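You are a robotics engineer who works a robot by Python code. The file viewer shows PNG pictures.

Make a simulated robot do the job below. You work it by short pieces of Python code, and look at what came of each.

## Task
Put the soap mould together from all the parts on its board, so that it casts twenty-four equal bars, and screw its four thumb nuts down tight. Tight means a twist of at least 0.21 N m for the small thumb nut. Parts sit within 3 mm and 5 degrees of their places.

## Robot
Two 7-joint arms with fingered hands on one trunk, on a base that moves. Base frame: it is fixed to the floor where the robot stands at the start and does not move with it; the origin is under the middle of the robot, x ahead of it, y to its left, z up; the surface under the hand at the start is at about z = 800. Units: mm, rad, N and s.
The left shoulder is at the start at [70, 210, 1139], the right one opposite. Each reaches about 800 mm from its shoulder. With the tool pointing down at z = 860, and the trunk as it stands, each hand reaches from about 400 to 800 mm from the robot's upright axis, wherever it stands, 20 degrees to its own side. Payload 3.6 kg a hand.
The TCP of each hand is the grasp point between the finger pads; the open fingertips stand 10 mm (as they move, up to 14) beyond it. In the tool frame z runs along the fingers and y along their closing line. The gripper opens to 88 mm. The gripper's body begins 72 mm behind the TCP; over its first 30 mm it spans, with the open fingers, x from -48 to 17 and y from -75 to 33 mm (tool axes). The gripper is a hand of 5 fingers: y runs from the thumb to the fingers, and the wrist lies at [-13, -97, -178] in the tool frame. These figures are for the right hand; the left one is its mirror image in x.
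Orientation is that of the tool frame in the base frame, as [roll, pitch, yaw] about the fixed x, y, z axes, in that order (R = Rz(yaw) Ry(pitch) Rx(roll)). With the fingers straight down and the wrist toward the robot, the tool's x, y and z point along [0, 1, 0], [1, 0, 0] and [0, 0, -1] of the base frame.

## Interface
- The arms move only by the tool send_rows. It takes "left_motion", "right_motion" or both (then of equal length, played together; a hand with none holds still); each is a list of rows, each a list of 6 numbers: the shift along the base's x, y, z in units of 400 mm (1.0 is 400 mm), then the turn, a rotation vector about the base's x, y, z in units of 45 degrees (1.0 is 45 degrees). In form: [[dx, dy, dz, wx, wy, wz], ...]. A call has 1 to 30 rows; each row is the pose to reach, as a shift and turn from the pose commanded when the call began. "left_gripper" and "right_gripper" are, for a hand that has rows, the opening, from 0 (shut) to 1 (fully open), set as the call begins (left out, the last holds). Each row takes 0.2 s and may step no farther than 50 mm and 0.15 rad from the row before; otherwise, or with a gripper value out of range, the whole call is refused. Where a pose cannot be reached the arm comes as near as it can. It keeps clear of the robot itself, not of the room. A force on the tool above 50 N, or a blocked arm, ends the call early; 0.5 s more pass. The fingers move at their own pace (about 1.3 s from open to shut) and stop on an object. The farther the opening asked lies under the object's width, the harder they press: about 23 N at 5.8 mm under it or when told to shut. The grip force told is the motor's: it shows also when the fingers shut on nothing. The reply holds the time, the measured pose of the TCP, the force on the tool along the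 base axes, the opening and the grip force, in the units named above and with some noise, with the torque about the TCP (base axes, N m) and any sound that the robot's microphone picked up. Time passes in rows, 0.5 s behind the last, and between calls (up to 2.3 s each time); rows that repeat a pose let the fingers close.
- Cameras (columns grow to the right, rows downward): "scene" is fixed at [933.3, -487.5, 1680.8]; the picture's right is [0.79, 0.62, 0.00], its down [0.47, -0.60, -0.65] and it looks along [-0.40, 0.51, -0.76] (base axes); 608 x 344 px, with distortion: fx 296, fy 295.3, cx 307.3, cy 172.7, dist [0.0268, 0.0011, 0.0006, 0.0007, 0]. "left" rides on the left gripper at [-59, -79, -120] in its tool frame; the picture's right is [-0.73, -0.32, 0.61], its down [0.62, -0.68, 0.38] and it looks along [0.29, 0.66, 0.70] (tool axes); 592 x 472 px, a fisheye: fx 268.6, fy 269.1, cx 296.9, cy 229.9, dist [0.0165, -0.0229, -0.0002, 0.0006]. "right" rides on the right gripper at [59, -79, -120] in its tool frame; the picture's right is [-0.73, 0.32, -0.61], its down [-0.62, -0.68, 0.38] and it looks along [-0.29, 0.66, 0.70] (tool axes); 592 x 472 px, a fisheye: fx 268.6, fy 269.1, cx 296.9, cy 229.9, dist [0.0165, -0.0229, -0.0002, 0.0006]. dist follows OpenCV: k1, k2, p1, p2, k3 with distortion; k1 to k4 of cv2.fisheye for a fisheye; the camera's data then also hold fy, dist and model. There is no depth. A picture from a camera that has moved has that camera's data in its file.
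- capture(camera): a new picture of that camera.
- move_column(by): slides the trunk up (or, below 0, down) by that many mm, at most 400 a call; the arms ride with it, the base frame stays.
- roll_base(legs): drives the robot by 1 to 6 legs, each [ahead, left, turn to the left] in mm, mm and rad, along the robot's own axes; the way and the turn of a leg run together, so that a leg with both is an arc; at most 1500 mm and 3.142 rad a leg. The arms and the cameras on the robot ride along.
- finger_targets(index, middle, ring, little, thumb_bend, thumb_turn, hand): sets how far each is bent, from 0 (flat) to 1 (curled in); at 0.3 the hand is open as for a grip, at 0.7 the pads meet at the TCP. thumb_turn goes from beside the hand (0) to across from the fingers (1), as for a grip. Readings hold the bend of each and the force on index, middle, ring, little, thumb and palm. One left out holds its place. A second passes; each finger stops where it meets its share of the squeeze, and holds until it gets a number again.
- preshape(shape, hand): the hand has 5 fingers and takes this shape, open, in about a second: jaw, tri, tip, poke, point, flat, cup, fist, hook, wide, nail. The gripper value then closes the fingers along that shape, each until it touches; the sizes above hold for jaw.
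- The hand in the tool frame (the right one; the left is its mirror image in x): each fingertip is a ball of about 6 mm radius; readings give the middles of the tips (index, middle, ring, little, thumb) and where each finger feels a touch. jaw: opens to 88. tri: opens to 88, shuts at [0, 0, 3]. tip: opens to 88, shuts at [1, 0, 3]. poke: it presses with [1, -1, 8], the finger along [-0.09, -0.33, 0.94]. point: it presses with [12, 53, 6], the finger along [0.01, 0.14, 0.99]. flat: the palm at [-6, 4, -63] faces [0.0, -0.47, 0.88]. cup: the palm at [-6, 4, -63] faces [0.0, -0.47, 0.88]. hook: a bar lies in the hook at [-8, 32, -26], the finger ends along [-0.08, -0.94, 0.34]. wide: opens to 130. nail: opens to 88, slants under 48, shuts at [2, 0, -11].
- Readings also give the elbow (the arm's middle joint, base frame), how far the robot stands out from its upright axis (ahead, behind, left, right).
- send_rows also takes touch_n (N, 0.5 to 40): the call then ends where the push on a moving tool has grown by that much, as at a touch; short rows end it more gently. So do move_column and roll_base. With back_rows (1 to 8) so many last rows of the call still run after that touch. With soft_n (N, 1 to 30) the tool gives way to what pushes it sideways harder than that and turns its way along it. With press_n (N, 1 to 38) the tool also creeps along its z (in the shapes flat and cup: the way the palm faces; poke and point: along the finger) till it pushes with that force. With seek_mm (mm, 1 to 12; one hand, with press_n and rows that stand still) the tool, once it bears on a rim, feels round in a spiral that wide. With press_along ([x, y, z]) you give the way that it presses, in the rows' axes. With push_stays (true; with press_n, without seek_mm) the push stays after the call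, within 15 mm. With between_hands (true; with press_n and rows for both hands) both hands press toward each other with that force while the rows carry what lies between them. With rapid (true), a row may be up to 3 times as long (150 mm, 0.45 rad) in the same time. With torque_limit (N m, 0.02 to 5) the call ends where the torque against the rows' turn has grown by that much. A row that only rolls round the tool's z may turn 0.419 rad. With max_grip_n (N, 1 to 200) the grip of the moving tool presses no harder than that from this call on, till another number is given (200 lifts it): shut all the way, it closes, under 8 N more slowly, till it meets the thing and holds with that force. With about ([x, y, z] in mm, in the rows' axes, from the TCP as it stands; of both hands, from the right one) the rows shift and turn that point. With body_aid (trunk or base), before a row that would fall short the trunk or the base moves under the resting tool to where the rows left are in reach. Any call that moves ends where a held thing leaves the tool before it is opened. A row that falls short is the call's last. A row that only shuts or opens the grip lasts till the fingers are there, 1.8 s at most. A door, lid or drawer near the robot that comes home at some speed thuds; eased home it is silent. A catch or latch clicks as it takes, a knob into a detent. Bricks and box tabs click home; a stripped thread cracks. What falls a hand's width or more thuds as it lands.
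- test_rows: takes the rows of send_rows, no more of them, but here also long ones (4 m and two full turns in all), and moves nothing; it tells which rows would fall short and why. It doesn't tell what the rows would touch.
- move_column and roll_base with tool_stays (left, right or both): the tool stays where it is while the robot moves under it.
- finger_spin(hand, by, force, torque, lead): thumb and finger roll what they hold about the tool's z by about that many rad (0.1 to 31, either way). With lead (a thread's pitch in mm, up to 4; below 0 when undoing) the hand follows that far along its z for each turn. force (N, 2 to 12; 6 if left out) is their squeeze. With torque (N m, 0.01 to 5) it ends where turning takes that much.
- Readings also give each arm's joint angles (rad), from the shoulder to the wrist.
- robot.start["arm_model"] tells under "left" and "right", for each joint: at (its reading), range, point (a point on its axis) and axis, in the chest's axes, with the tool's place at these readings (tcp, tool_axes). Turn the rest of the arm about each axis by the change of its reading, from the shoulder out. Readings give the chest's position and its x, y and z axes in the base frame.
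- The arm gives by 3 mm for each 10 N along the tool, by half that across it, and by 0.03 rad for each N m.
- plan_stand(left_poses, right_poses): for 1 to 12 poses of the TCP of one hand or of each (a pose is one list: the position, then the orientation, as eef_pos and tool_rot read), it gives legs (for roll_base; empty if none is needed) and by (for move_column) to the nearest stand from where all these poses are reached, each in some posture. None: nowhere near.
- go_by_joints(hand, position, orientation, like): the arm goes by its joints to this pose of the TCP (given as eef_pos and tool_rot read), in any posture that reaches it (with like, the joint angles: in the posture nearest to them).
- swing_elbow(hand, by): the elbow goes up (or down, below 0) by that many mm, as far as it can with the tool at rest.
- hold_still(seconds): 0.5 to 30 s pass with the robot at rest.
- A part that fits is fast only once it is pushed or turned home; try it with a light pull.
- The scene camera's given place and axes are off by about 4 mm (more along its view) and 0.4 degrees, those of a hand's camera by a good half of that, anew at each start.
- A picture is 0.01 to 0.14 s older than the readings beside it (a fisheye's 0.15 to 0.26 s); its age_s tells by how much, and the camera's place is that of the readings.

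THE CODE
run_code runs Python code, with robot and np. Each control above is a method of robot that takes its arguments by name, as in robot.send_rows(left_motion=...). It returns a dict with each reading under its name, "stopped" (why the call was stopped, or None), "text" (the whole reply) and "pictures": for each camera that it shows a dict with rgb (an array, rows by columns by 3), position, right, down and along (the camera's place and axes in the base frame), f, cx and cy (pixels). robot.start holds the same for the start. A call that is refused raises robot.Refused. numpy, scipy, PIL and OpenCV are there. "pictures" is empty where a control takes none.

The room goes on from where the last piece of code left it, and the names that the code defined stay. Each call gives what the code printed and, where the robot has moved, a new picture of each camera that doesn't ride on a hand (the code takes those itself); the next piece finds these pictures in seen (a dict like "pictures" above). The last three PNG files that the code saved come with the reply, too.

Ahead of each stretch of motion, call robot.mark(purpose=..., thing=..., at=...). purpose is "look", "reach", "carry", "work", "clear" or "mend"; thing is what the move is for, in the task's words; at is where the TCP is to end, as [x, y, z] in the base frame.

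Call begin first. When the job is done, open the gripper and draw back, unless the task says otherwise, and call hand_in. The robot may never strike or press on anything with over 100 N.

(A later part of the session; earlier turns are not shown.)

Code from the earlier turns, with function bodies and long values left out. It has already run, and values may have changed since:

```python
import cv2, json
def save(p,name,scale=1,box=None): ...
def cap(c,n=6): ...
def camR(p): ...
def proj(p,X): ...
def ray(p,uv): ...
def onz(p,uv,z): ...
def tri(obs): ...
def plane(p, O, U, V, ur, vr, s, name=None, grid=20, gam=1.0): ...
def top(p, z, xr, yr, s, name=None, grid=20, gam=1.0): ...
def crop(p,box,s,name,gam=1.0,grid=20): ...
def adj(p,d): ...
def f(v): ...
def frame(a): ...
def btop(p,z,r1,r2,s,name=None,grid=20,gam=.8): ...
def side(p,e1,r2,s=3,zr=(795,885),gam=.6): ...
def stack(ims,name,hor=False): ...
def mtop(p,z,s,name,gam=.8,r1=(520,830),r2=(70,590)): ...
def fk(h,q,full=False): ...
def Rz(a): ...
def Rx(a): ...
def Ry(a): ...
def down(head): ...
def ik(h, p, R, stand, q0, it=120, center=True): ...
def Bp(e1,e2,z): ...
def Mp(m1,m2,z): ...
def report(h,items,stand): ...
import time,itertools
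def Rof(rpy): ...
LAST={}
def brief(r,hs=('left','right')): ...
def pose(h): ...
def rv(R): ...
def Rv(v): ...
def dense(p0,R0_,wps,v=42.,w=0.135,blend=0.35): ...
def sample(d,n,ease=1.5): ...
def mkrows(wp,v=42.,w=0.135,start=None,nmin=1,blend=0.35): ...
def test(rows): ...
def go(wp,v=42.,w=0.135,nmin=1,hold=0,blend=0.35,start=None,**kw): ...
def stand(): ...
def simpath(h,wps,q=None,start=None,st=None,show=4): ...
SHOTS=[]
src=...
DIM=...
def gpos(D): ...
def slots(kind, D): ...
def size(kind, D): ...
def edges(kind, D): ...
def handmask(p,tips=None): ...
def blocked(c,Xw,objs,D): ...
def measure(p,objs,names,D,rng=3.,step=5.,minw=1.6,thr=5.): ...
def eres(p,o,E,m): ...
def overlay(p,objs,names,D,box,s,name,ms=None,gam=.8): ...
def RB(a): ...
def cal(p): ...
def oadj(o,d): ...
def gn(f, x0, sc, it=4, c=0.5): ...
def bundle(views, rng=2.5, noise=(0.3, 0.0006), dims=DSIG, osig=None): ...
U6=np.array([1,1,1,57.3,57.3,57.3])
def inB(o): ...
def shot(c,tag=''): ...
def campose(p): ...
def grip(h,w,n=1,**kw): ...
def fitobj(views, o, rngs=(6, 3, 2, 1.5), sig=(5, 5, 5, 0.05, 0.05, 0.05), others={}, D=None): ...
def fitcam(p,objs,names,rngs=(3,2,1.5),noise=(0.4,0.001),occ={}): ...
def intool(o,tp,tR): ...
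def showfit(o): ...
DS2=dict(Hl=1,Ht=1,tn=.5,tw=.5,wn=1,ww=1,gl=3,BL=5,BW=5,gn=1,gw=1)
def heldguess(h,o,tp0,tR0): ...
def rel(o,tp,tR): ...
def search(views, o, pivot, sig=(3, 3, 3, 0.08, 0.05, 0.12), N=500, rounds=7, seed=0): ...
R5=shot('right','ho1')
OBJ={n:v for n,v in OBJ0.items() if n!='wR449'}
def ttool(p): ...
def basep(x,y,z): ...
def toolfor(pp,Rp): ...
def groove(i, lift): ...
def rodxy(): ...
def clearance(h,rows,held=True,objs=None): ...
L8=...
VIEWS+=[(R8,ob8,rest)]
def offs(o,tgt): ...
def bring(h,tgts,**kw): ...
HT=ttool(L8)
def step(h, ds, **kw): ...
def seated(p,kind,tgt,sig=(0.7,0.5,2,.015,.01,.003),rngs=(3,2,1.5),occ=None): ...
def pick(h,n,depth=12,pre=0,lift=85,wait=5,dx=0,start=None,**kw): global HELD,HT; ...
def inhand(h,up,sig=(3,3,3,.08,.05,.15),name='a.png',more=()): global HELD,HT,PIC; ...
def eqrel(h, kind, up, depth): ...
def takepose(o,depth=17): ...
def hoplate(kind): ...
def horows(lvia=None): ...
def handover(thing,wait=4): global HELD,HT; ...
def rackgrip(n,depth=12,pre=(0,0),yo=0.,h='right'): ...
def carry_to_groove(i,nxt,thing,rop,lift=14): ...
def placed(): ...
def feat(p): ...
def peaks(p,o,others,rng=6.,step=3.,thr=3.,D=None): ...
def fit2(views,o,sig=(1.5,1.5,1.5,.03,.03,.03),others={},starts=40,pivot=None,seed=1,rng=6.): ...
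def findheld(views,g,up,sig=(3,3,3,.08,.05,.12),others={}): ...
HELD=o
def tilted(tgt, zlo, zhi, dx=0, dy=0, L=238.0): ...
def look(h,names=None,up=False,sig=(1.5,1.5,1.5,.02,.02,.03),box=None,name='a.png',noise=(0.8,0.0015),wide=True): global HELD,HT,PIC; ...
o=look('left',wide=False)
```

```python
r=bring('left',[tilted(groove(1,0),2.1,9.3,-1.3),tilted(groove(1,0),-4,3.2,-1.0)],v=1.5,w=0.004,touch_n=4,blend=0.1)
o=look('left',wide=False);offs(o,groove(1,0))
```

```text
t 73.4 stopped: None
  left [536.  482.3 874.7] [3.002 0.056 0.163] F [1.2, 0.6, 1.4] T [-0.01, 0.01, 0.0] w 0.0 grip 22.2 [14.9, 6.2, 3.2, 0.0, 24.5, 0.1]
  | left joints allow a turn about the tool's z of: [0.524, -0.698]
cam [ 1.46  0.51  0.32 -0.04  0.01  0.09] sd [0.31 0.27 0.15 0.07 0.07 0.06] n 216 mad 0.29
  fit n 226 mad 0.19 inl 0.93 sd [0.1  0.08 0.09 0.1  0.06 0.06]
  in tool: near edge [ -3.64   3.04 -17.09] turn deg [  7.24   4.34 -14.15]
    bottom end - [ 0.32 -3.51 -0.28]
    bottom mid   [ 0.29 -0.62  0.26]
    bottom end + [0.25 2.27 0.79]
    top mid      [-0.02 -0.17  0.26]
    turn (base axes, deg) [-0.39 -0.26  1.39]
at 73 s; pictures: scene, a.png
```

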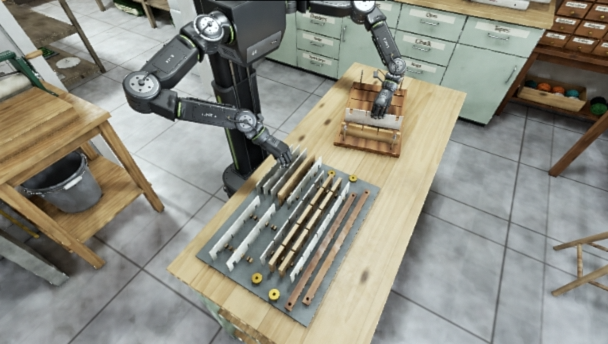

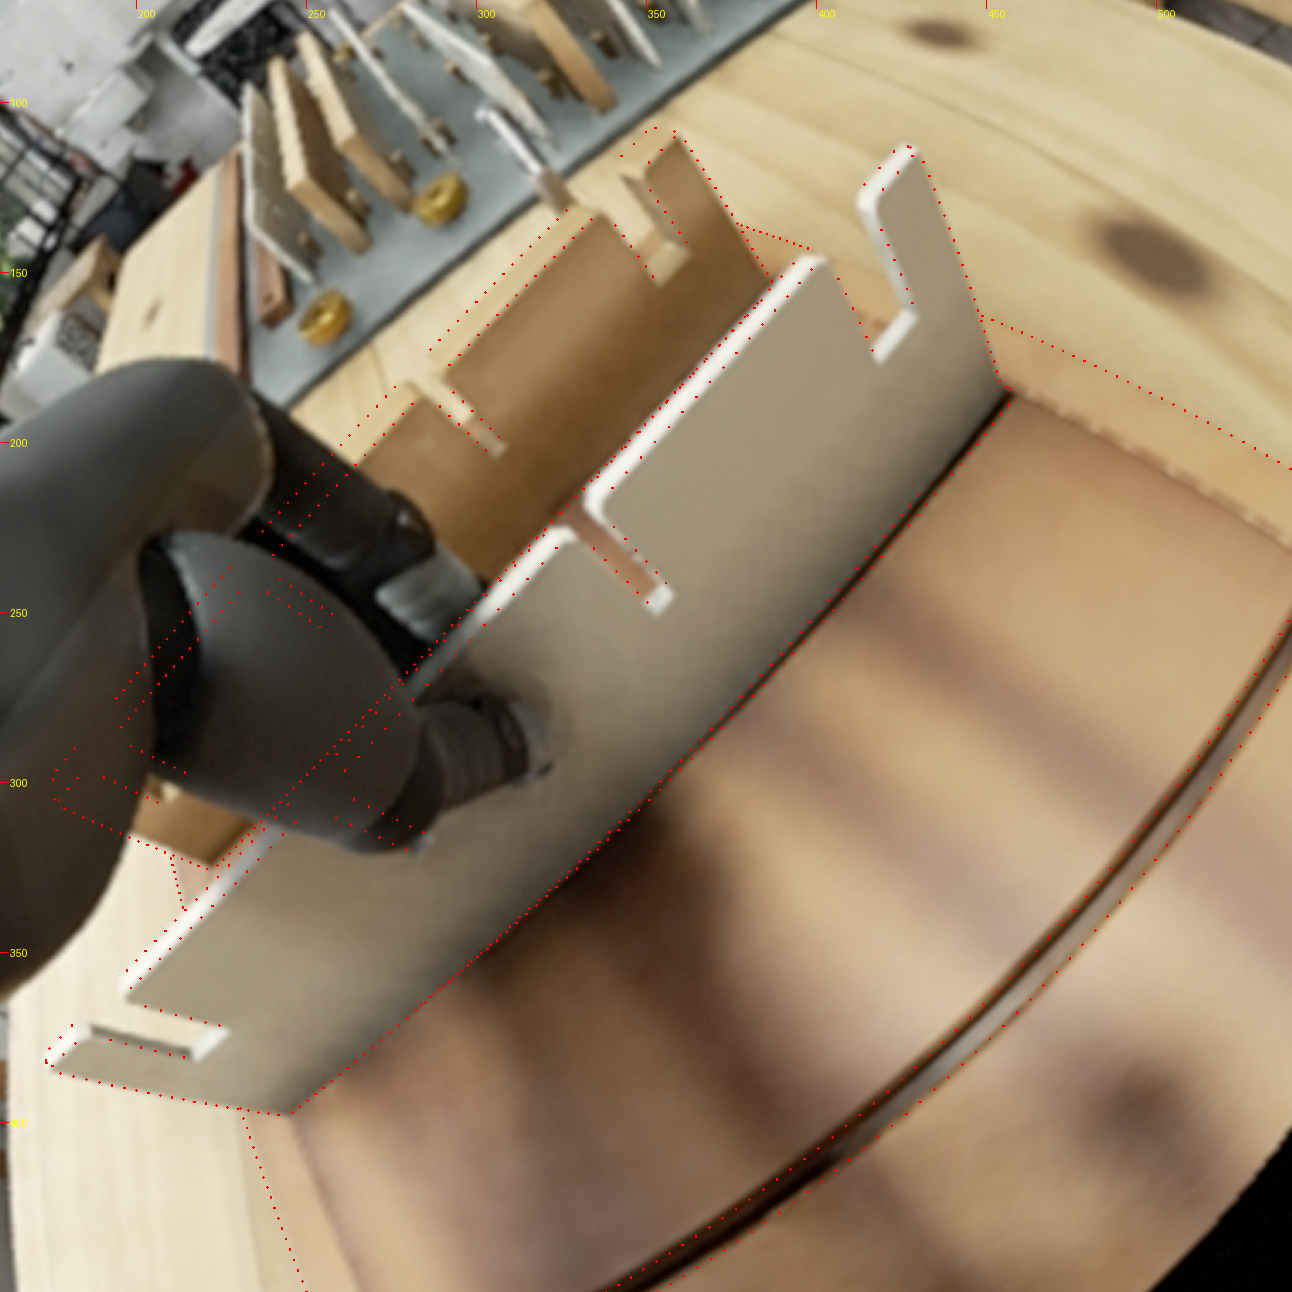

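```python
robot.mark(purpose='mend',thing='tall cross divider',at=list(toolfor(*groove(1,-11))[0]))
r=step('left',[(0,min(0.6,0.3*k),-0.08*k,0,0,-0.4*k) for k in range(1,7)])
o=look('left',wide=False);offs(o,groove(1,0))
```

```text
t 74.9 stopped: None
  left [536.3 483.  874.7] [2.998 0.051 0.128] F [-0.2, 0.2, 2.0] T [0.03, -0.05, -0.02] w 0.0 grip 22.9 [14.3, 6.1, 3.4, 0.1, 23.9, 0.0]
  | left joints allow a turn about the tool's z of: [0.524, -0.698]
   F in mould axes [-0.11  0.26  2.  ] [ 0.01 -0.06 -0.02]
cam [ 0.17 -0.08 -1.59 -0.05 -0.07  0.02] sd [0.32 0.27 0.13 0.06 0.07 0.05] n 258 mad 0.27
  fit n 239 mad 0.21 inl 0.91 sd [0.12 0.08 0.09 0.1  0.07 0.06]
  in tool: near edge [ -3.02   3.02 -17.33] turn deg [  6.96   4.24 -15.73]
    bottom end - [ 0.54 -2.    0.73]
    bottom mid   [0.51 0.51 0.92]
    bottom end + [0.49 3.01 1.11]
    top mid      [0.39 1.51 0.91]
    turn (base axes, deg) [-0.86 -0.1   1.2 ]
at 75 s; pictures: scene, a.png
```

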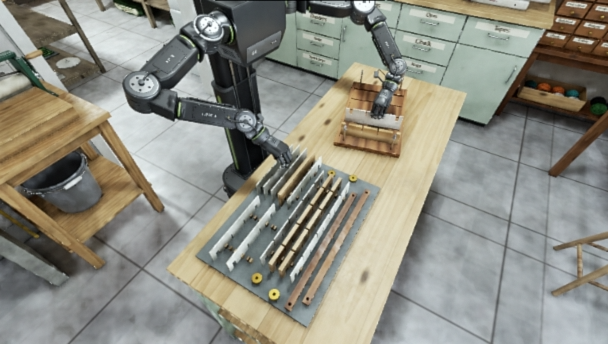

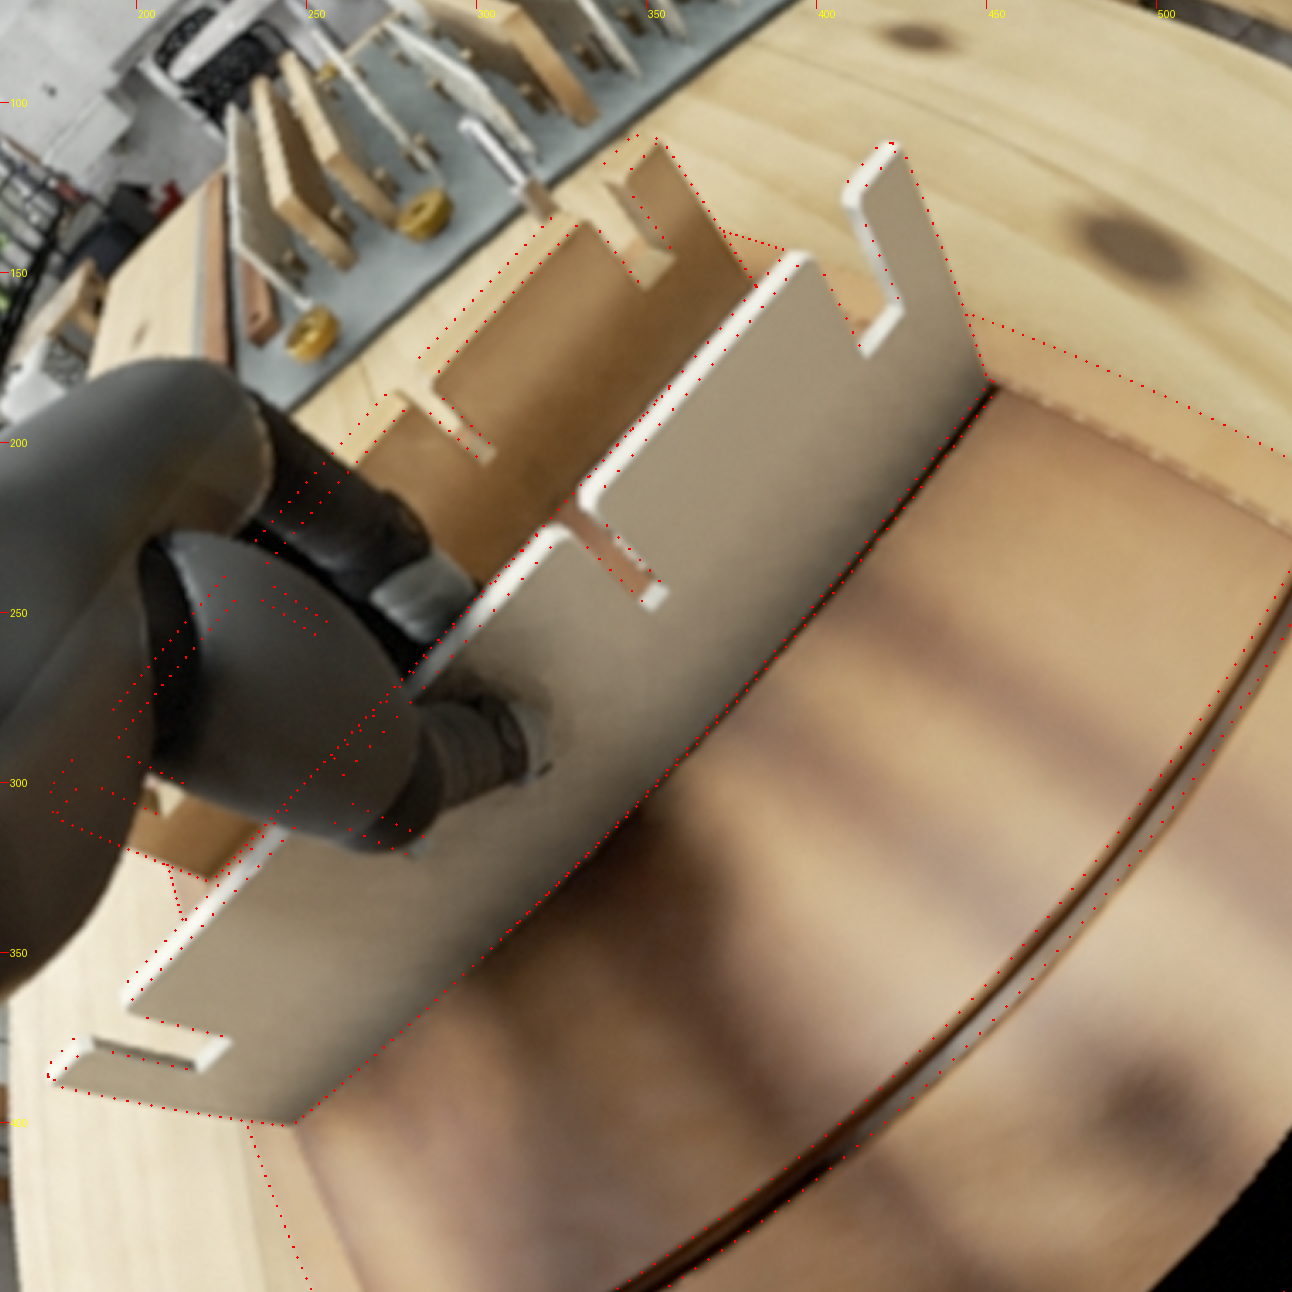

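```python
def baseview(p,z=0,xr=(-140,140),yr=(-110,20),s=5.5,gam=.6,grid=10):
    b=OBJ['base'];return plane(cal(p),b['p']+[0,0,z],-b['R'][:,0],-b['R'][:,1],xr,(-yr[1],-yr[0]),s,None,grid,gam)
stack([baseview(PIC,yr=(-100,12)),baseview(L8,yr=(-190,-72))],'a.png')
print(OBJ['base']['R'].T@(cal(PIC)['position']-OBJ['base']['p']),OBJ['base']['R'].T@(cal(L8)['position']-OBJ['base']['p']))
import matplotlib; matplotlib.use('Agg'); import matplotlib.pyplot as plt
def prof(p,x0,x1,ys,z=0):
    xs=np.linspace(x0,x1,40);X=np.array([[basep(x,y,z) for y in ys] for x in xs]);q=proj(cal(p),X).astype(np.float32)
    return cv2.remap(p['rgb'],q[...,0],q[...,1],cv2.INTER_CUBIC).mean(0).mean(1)
fig,ax=plt.subplots(2,2,figsize=(14,9));ys=np.arange(-8,8,.1)
for x0 in(-115,-60,0,70):
    ax[0,0].plot(ys,prof(PIC,x0,x0+40,ys),label=str(x0));ax[0,1].plot(ys,prof(PIC,x0,x0+40,ys-84),label=str(x0));ax[1,0].plot(ys,prof(L8,x0,x0+40,ys-84));ax[1,1].plot(ys,prof(R5,x0,x0+40,ys))
for a in ax.ravel():a.grid()
ax[0,0].legend();plt.savefig('b.png');plt.close()
```

```text
[-24.01  25.3  162.42] [-42.12 -81.08 196.92]
Traceback (most recent call last):
  File "code48", line 6, in <module>
    import matplotlib; matplotlib.use('Agg'); import matplotlib.pyplot as plt
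    ^^^^^^^^^^^^^^^^^
ModuleNotFoundError: No module named 'matplotlib'
at 75 s; pictures: a.png
```

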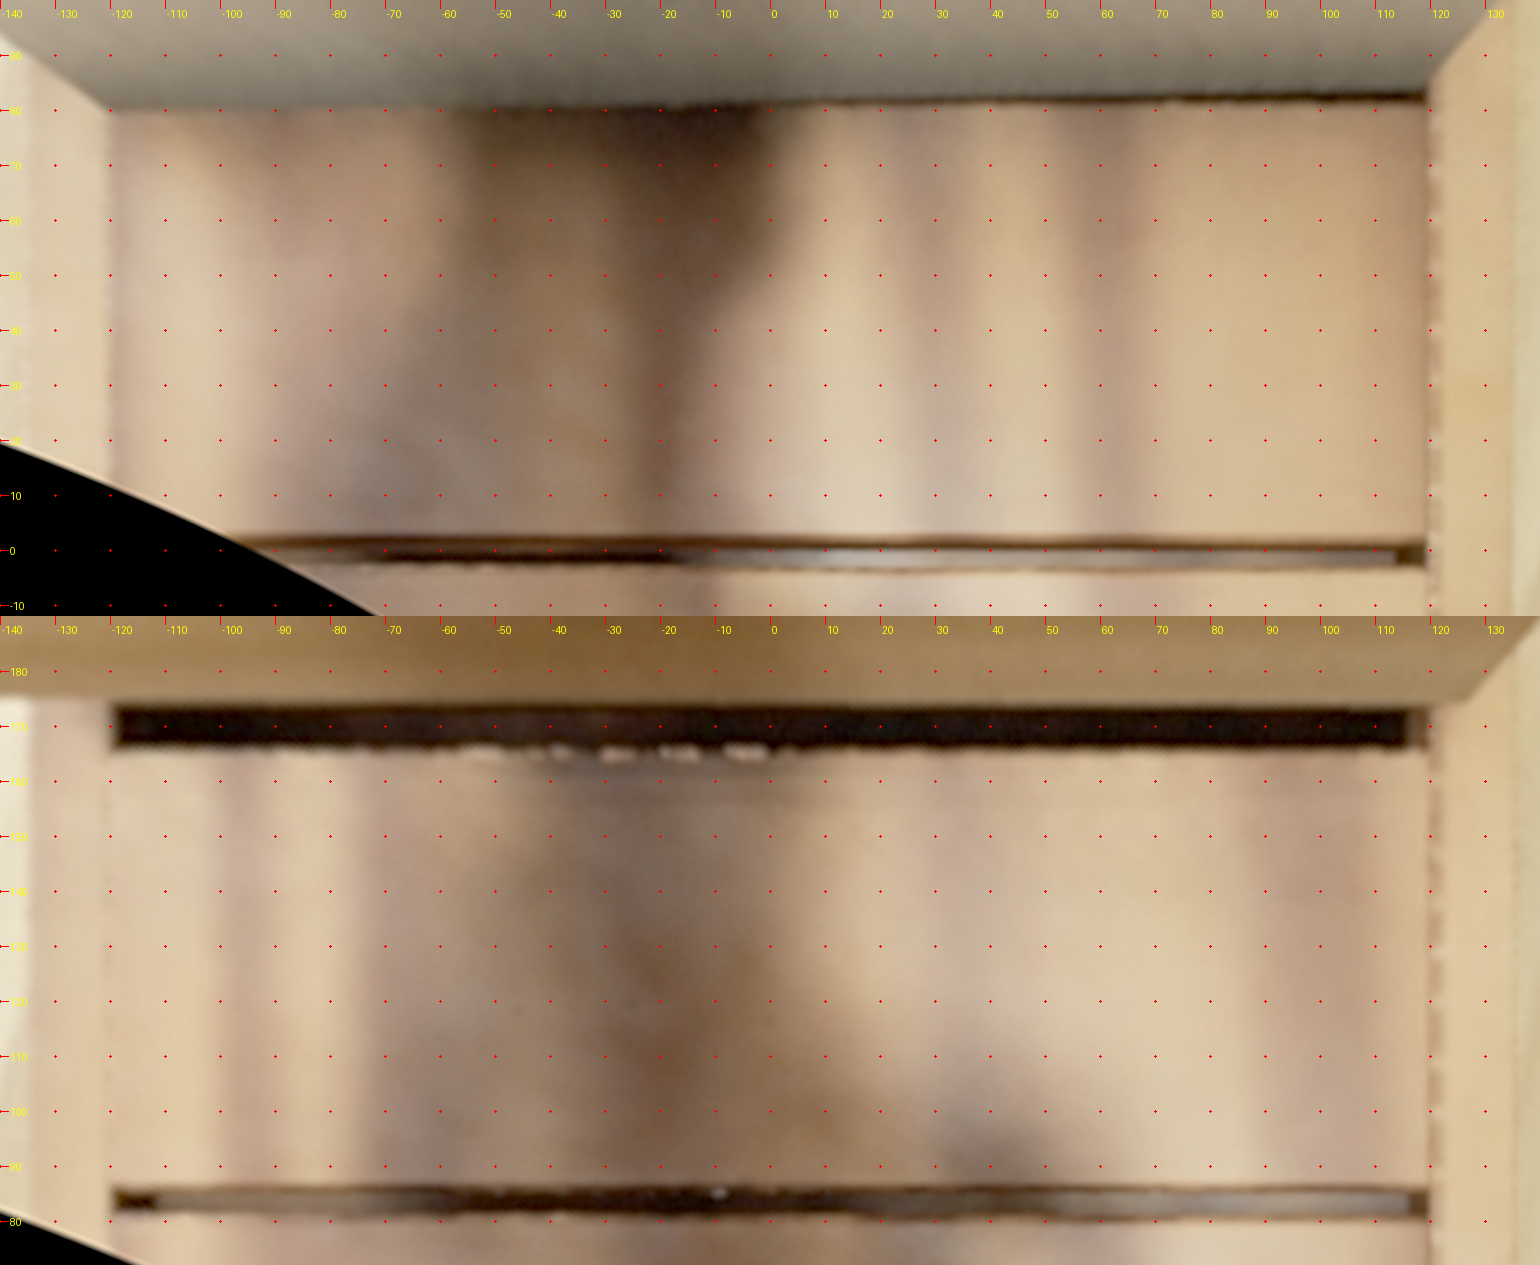

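```python
src6=r'''
def blocked(c,Xw,objs,D,me=None,grow=0.):
    b=np.zeros(len(Xw),bool)
    for n,o in objs.items():
        if o['kind']=='base': lo=np.array([-D['BW']/2,-D['BL']/2,-22]);hi=np.array([D['BW']/2,D['BL']/2,0])
        else:
            L,t,H=size(o['kind'],D);lo=np.array([-L/2,-t/2,0]);hi=np.array([L/2,t/2,H])
        g=-.15 if (n==me or o['kind']=='base' or not grow) else grow
        lo=lo-g;hi=hi+g
        a=(c-o['p'])@o['R'];d=(Xw-o['p'])@o['R']-a;d=np.where(np.abs(d)<1e-9,1e-9,d)
        t0=(lo-a)/d;t1=(hi-a)/d;tn=np.minimum(t0,t1).max(1);tf=np.maximum(t0,t1).min(1)
        b|=(tn<tf)&(tn<1)&(tf>0)
    return b
'''
exec(src6)
m_src=src[src.index('def measure'):src.index('GAM=1.0')].replace("ok&=~blocked(p['position'],Xw,objs,D)","ok&=~blocked(p['position'],Xw,objs,D,n,1.3)")
exec(m_src)
lp=[p for p in SHOTS if p['cam']=='left'];print([(i,p['tp'].round(0).tolist()) for i,p in enumerate(lp)])
```

```text
[(0, [491.0, 456.0, 1078.0]), (1, [486.0, 372.0, 1084.0]), (2, [486.0, 371.0, 1082.0]), (3, [568.0, 400.0, 898.0]), (4, [567.0, 398.0, 884.0]), (5, [567.0, 400.0, 871.0]), (6, [568.0, 399.0, 872.0]), (7, [566.0, 398.0, 864.0]), (8, [568.0, 400.0, 924.0]), (9, [476.0, 441.0, 1086.0]), (10, [490.0, 370.0, 1082.0]), (11, [537.0, 484.0, 888.0]), (12, [537.0, 482.0, 880.0]), (13, [537.0, 482.0, 880.0]), (14, [537.0, 482.0, 880.0]), (15, [537.0, 482.0, 880.0]), (16, [536.0, 482.0, 881.0]), (17, [536.0, 482.0, 875.0]), (18, [536.0, 483.0, 875.0])]
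at 75 s; pictures: none, as the robot has not moved
```

```python
def heldin(p,near,turn,kind):
    tp,tR=ttool(p);return dict(kind=kind,p=tp+tR@np.array(near),R=tR@Rv(np.radians(turn)))
OBJ['W0']['sig']=np.array([1,.5,1.5,.01,.003,.003])
rk=['uL384','tL416','tL449','wL481','uL513','l556','l590','l624','l659']
ob=dict(OBJ);VIEWS.append((lp[8],ob,['base','W0']+rk))
for i,near,turn in [(11,[-3.21,2.83,-17.19],[6.7,3.66,-16.52]),(16,[-2.94,3.1,-16.96],[7.75,2.73,-12.96]),(18,[-3.02,3.02,-17.33],[6.96,4.24,-15.73])]:
    ob=dict(OBJ);ob['held']=heldin(lp[i],near,turn,'snt');VIEWS.append((lp[i],ob,['base','W0']+rk))
t=time.time()
for rng in (2.5,2,1.5): bundle(VIEWS,rng,dims=DS2,noise=(0.8,0.002))
print(time.time()-t)
for p,_,_ in VIEWS:print(p['dn']*U6)
print({k:round(float(v),2) for k,v in DIM.items()});print(OBJ['base']['p'],np.degrees(rv(OBJ['base']['R'])))
offs(OBJ['W0'],groove(0,-12))
stack([baseview(PIC,yr=(-100,12)),baseview(L8,yr=(-190,-72))],'a.png')
ob=VIEWS[-1][1];q=cal(PIC);overlay(q,ob,['base','W0']+rk,DIM,(170,20,592,472),3.1,'b.png',measure(q,ob,['base','W0']+rk,DIM,1.5))
```

```text
n 17478 mad 0.181 CAL [-0.21  0.5  -2.19  0.05 -0.04 -0.09] [ 0.21  0.84  4.44 -0.27  0.07  0.13] sd [0.46 0.4  0.49 0.05 0.05 0.05] [0.51 0.52 0.59 0.05 0.06 0.05]
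n 17234 mad 0.178 CAL [-0.25  0.44 -2.06  0.05 -0.04 -0.08] [ 0.27  0.84  4.52 -0.28  0.07  0.13] sd [0.46 0.4  0.49 0.05 0.05 0.05] [0.5  0.52 0.59 0.05 0.06 0.05]
n 16825 mad 0.171 CAL [-0.31  0.46 -2.02  0.05 -0.03 -0.08] [ 0.36  0.8   4.53 -0.29  0.06  0.13] sd [0.46 0.4  0.49 0.05 0.05 0.05] [0.51 0.52 0.59 0.05 0.06 0.05]
7.999508619308472
[ 0.79 -0.12  0.72 -0.06  0.07  0.01]
[ 0.29 -0.76 -0.46 -0.08 -0.02 -0.06]
[ 0.05  0.76 -0.33 -0.01  0.07 -0.07]
[ 0.06 -0.15  0.38 -0.03  0.03  0.01]
[ 0.12  0.56 -0.51  0.04 -0.1   0.06]
[ 1.61  0.05 -0.45 -0.04  0.08  0.07]
[-1.04 -0.04  0.34  0.02  0.11  0.03]
[-0.95  0.07  0.34  0.05  0.02 -0.05]
[-0.54  0.78  0.54 -0.03 -0.05 -0.04]
[-1.23 -0.63 -0.51  0.01 -0.11 -0.03]
[-0.4  -0.21  0.62  0.01 -0.03 -0.02]
[ 0.43 -0.44  0.83 -0.04  0.03  0.07]
[ 0.61  0.56  0.04  0.03 -0.    0.08]
[ 0.51 -0.33  0.1   0.04 -0.01 -0.02]
[-0.31  0.26 -1.4   0.01 -0.08 -0.05]
{'Ls': 238.2, 'Ll': 388.2, 'Hl': 55.2, 'Ht': 67.12, 'tn': 4.43, 'tw': 12.4, 'sn': 31.0, 'sw': 97.0, 'pit': 42.0, 'wn': 4.71, 'ww': 12.91, 'sd': 27.5, 'gl': 239.42, 'BL': 463.19, 'BW': 269.65, 'rx': 98.5, 'ry': 213.0, 'rh': 81.0, 'gn': 5.57, 'gw': 13.03}
[502.14 560.16 823.45] [ 0.01 -0.   22.23]
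    bottom end - [ 0.49 -0.32  1.02]
    bottom mid   [ 0.49 -0.61  0.74]
    bottom end + [ 0.49 -0.91  0.45]
    top mid      [ 0.65 -0.34  0.73]
    turn (base axes, deg) [-0.24  0.14 -0.14]
at 75 s; pictures: a.png, b.png
```

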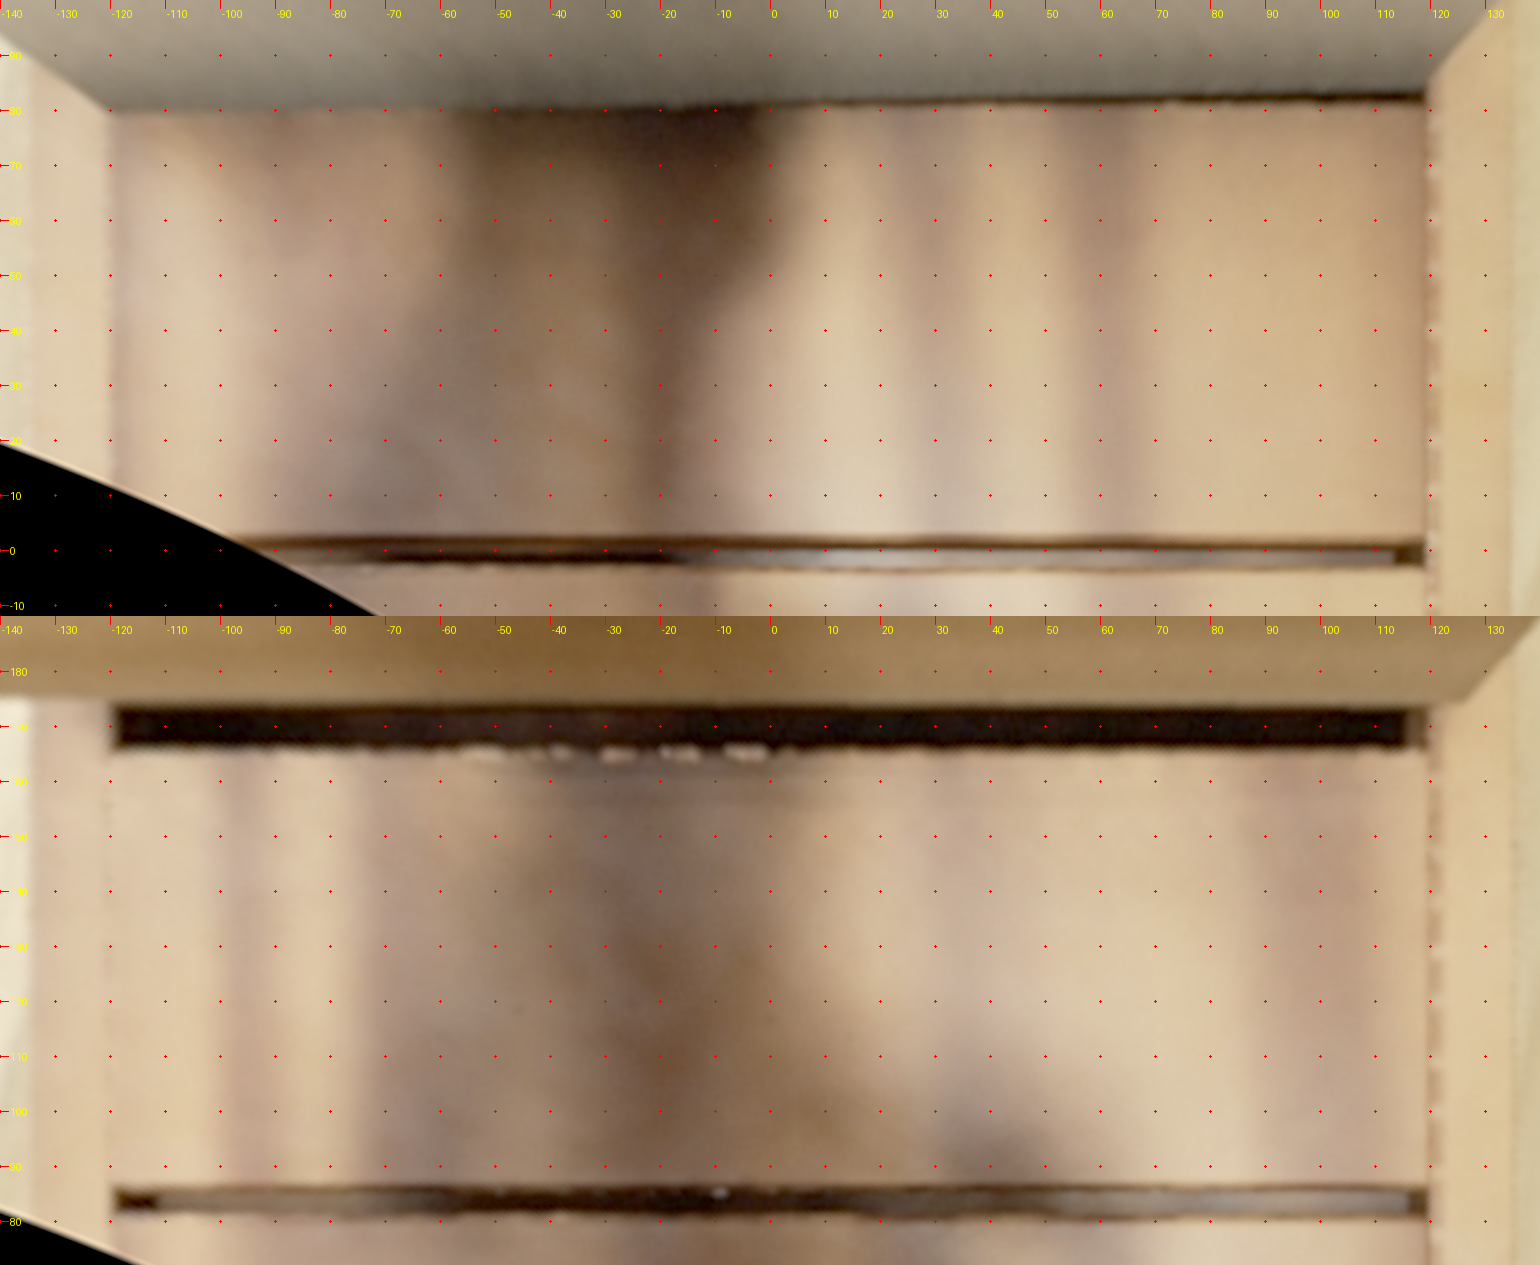

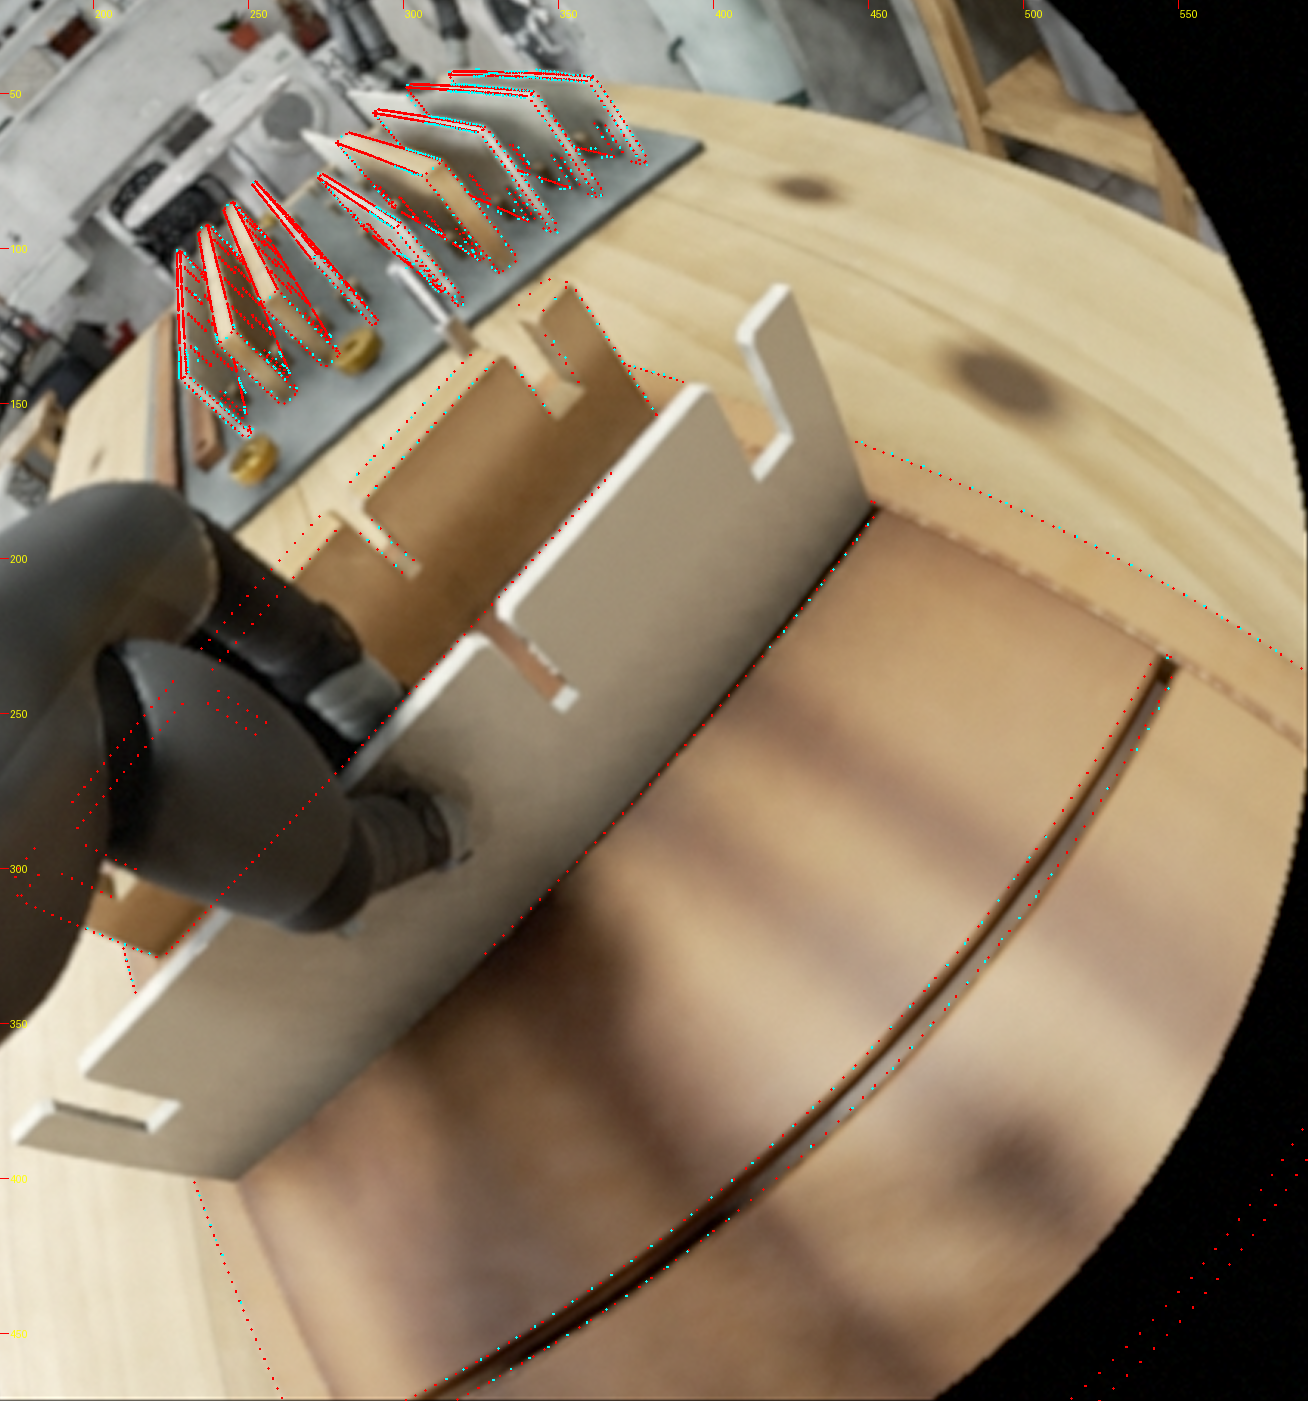

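```python
r=step('left',[(0,0,1.5,0,0,0.3),(0,-0.5,3.5,0,0,0.6),(0,-1,4.5,0,0,0.8),(0,-1,4.5,0,0,0.8)])
def look(h,names=None,up=False,sig=(1.5,1.5,1.5,.02,.02,.03),box=None,name='a.png',noise=(0.8,0.0012),wide=True,extra=()):
    global HELD,HT,PIC
    names=names or placed()
    p=shot(h);PIC=p;H=size(HELD['kind'],DIM)[2];pv=(0,0,H-12 if up else 12)
    a,b=intool(HELD,*HT);tp,tR=ttool(p);g=dict(kind=HELD['kind'],p=tp+tR@a,R=tR@b)
    o=findheld([cal(p)],g,up,sig=sig,others=OBJ) if wide else fit2([cal(p)],g,sig,OBJ,pivot=pv)
    c0=cal(p);ob=dict(OBJ);fitcam(p,ob,list(names)+list(extra),noise=noise,occ={'held':o})
    c1=cal(p);dR=camR(c1).T@camR(c0);o['p']=c1['position']+dR@(o['p']-c0['position']);o['R']=dR@o['R']
    o=fit2([c1],o,(1,1,1,.015,.015,.015),OBJ,starts=12,pivot=pv,rng=4);showfit(o)
    HELD=o;HT=ttool(p);rel(o,*HT);ob['held']=o
    if name: overlay(c1,ob,['held']+list(names),DIM,box or ((160,70,540,450) if h=='left' else (52,70,432,450)),3.4,name)
    return o
o=look('left');offs(o,groove(1,0));print(LAST['left_fingertips'])
```

```text
t 75.8 stopped: None
  left [535.5 483.6 877.7] [2.999 0.053 0.138] F [-0.6, 0.2, 0.5] T [0.0, 0.03, 0.01] w 0.0 grip 22.8 [14.2, 6.8, 2.2, 0.0, 23.1, 0.0]
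  | left joints allow a turn about the tool's z of: [0.524, -0.698]
   F in mould axes [-0.48  0.41  0.5 ] [0.01 0.03 0.01]
  fit n 239 mad 0.23 inl 0.85 sd [0.1  0.08 0.09 0.1  0.06 0.06]
  scores [np.float64(0.77), np.float64(0.76)]
cam [-0.09  2.13  0.61 -0.01 -0.02  0.11] sd [0.27 0.24 0.14 0.06 0.06 0.05] n 229 mad 0.16
  fit n 231 mad 0.24 inl 0.87 sd [0.1  0.08 0.09 0.1  0.06 0.06]
  in tool: near edge [ -2.95   3.13 -17.02] turn deg [  7.15   2.48 -14.78]
    bottom end - [-0.74 -0.62  5.96]
    bottom mid   [-0.79  0.03  2.54]
    bottom end + [-0.84  0.69 -0.89]
    top mid      [1.14 0.52 2.51]
    turn (base axes, deg) [-0.41  1.65  0.32]
[[-3.6, 5.1, 3.3], [8.5, 2.1, 2.8], [22.8, -0.4, 0.7], [36.2, -0.7, -9.1], [0.1, -6.6, 1.8]]
at 76 s; pictures: scene, a.png
```

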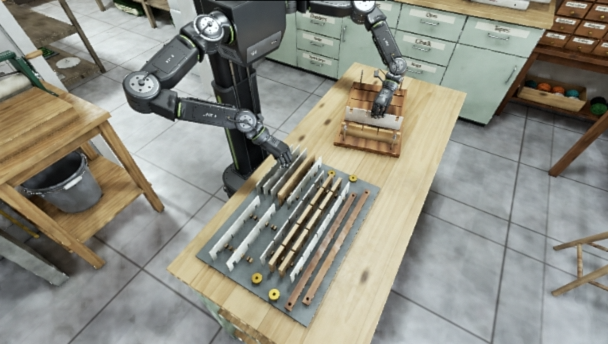

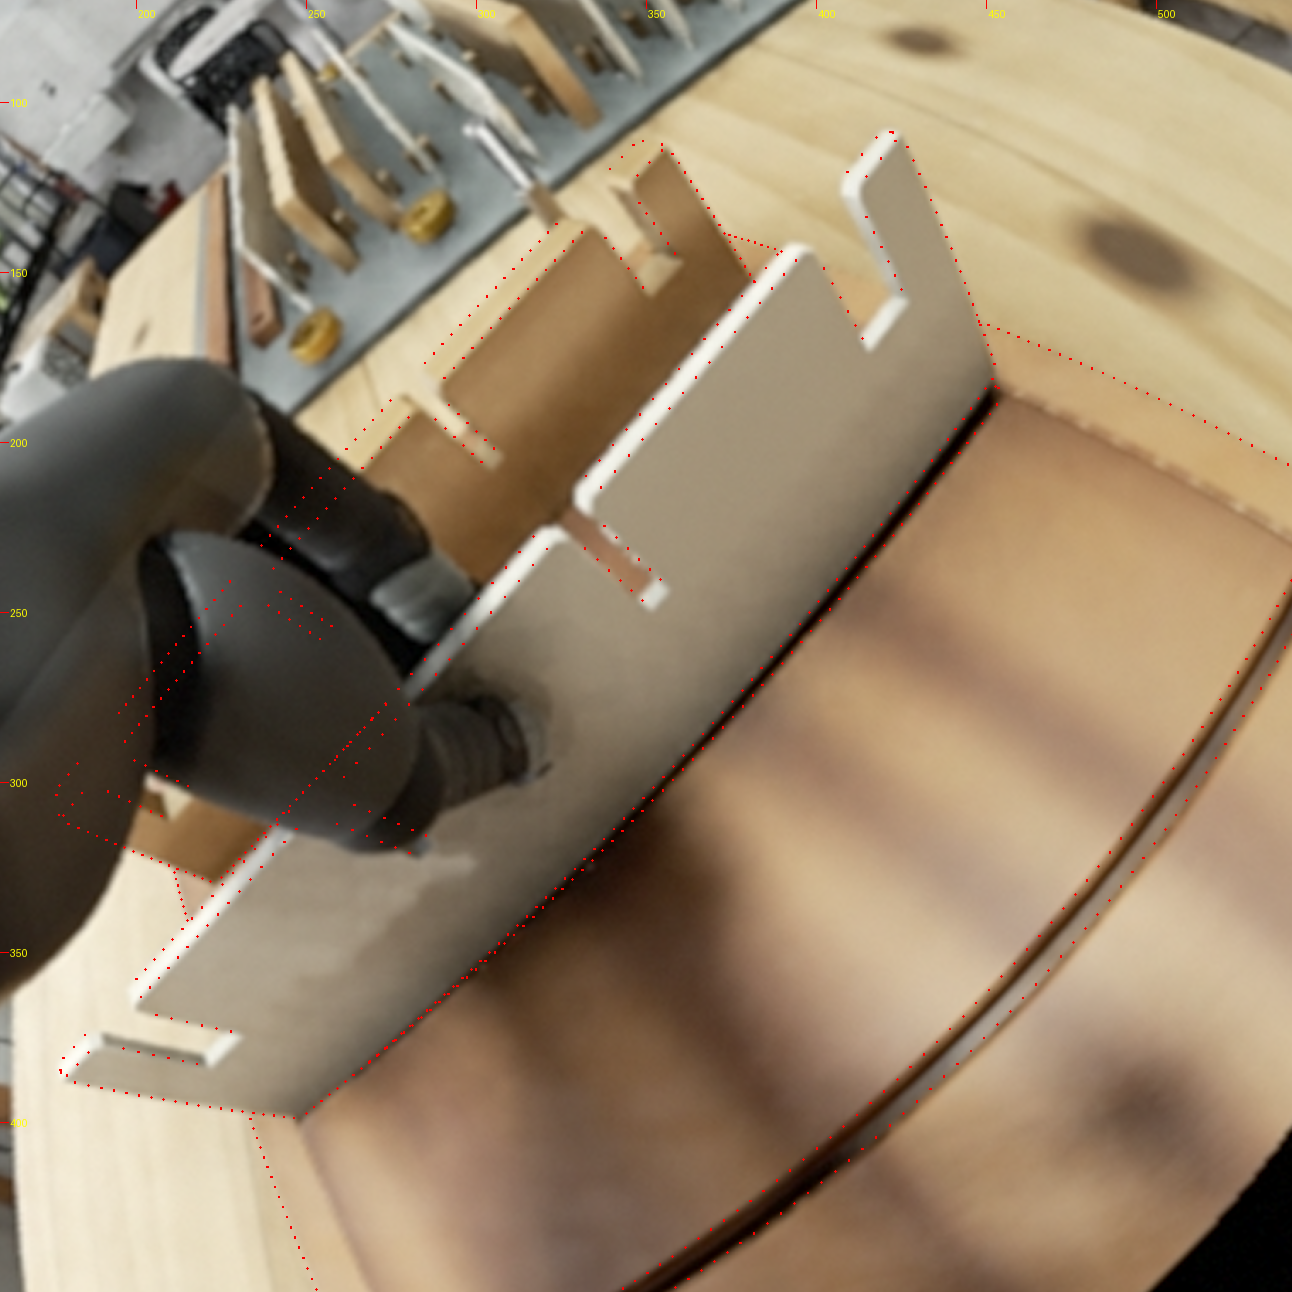

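```python
r=step('left',[(0,-.2,-0.5,0,0,-.1),(0,-.3,-1.5,0,0,-.25),(0,-.3,-2.5,0,0,-.3),(0,-.3,-3.2,0,0,-.3)])
o=look('left',wide=False);offs(o,groove(1,0));print(LAST['left_fingertips'])
```

```text
t 76.7 stopped: None
  left [536.7 481.6 875.7] [2.998 0.056 0.138] F [0.7, -0.5, 0.8] T [0.01, 0.0, -0.01] w 0.0 grip 22.5 [14.3, 6.6, 2.4, 0.0, 23.3, 0.0]
  | left joints allow a turn about the tool's z of: [0.524, -0.698]
   F in mould axes [ 0.46 -0.73  0.8 ] [ 0.01 -0.   -0.01]
cam [-0.54 -1.54 -0.3   0.04 -0.03  0.03] sd [0.27 0.24 0.14 0.06 0.06 0.05] n 223 mad 0.14
  fit n 228 mad 0.19 inl 0.89 sd [0.11 0.08 0.09 0.09 0.06 0.06]
  in tool: near edge [ -2.92   3.14 -16.99] turn deg [  7.19   2.67 -14.99]
    bottom end - [-0.47 -2.74  5.47]
    bottom mid   [-0.53 -1.11  2.22]
    bottom end + [-0.58  0.52 -1.03]
    top mid      [ 1.3  -0.62  2.19]
    turn (base axes, deg) [-0.41  1.56  0.79]
[[-3.6, 5.1, 3.3], [8.5, 2.1, 2.8], [22.8, -0.4, 0.7], [36.2, -0.7, -9.1], [0.1, -6.6, 1.8]]
at 77 s; pictures: scene, a.png
```

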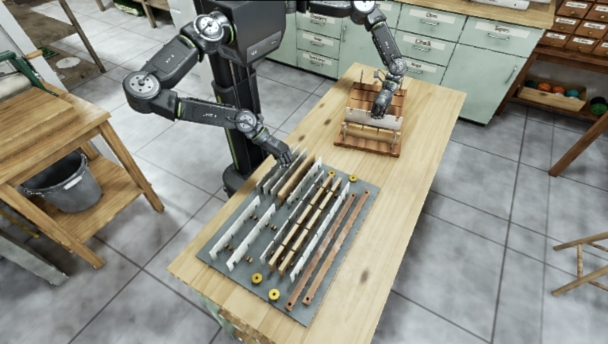

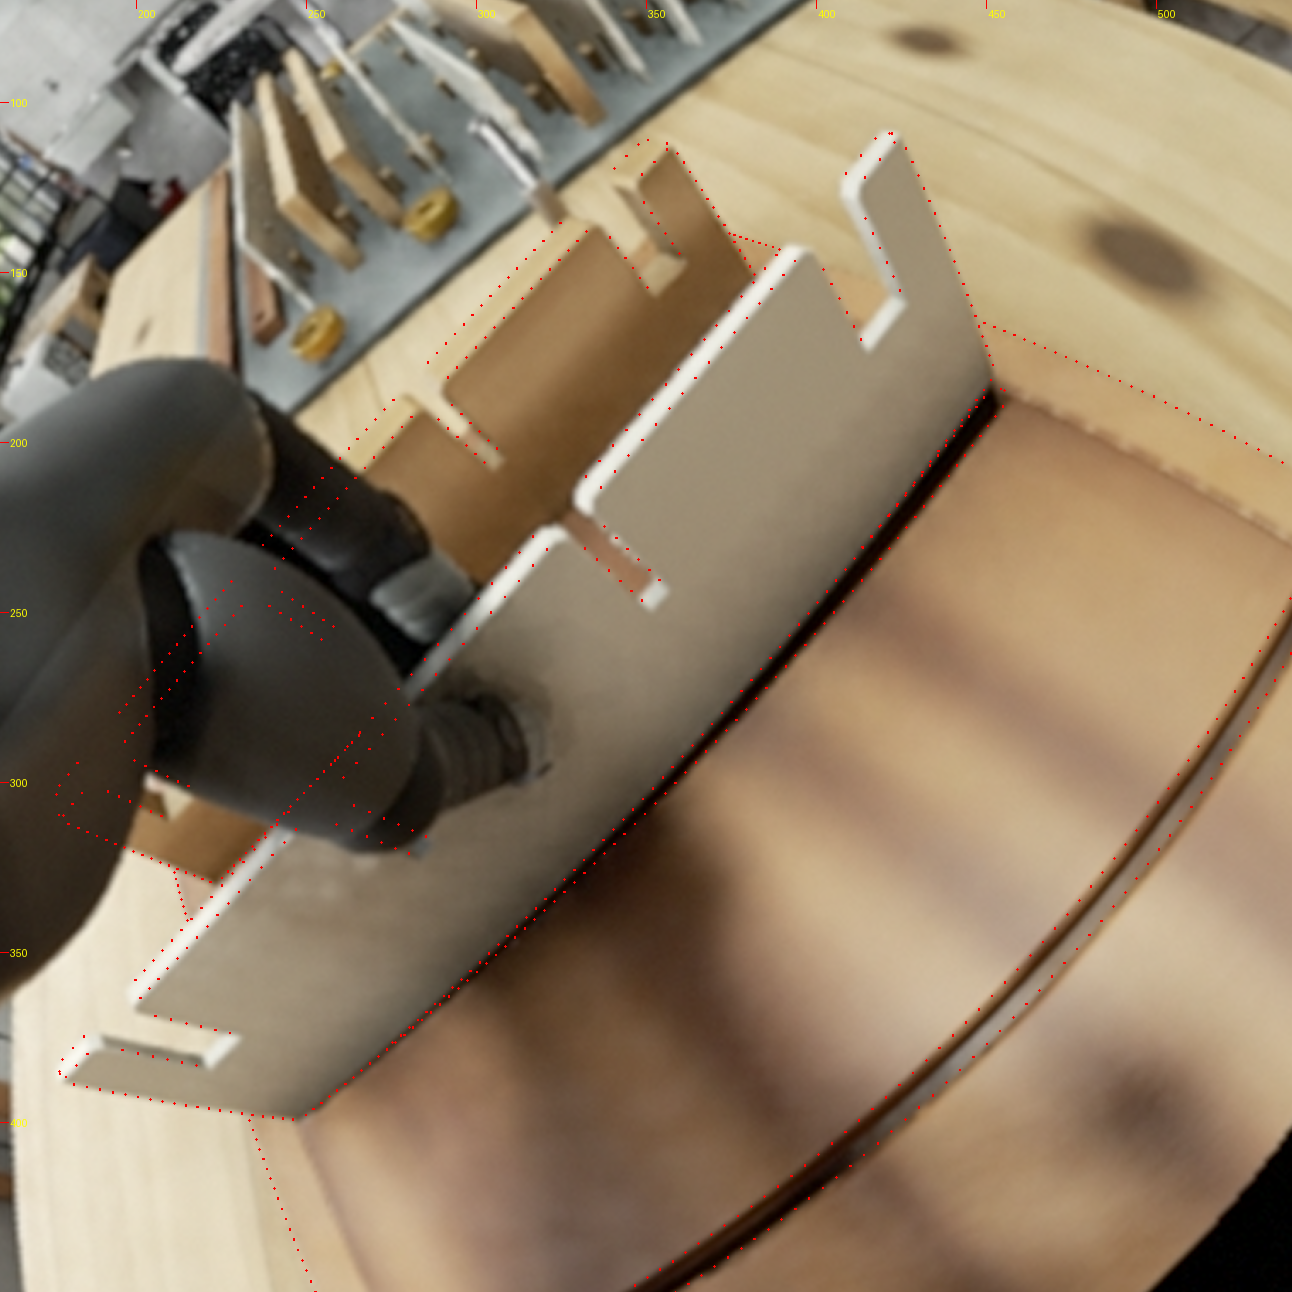

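```python
print(PIC['age_s'],PIC['position'])
o=look('left',wide=False);offs(o,groove(1,0));print(PIC['age_s'],PIC['position'])
```

```text
0.185 [471.6 571.6 984.9]
cam [-0.53 -1.54 -0.29  0.04 -0.03  0.03] sd [0.27 0.24 0.14 0.05 0.06 0.05] n 227 mad 0.13
  fit n 228 mad 0.19 inl 0.91 sd [0.11 0.08 0.09 0.09 0.06 0.06]
  in tool: near edge [ -2.9    3.12 -17.  ] turn deg [  7.18   2.65 -14.98]
    bottom end - [-0.47 -2.73  5.5 ]
    bottom mid   [-0.52 -1.12  2.22]
    bottom end + [-0.58  0.49 -1.05]
    top mid      [ 1.31 -0.61  2.2 ]
    turn (base axes, deg) [-0.42  1.57  0.78]
0.185 [471.6 571.6 984.9]
at 77 s; pictures: a.png
```

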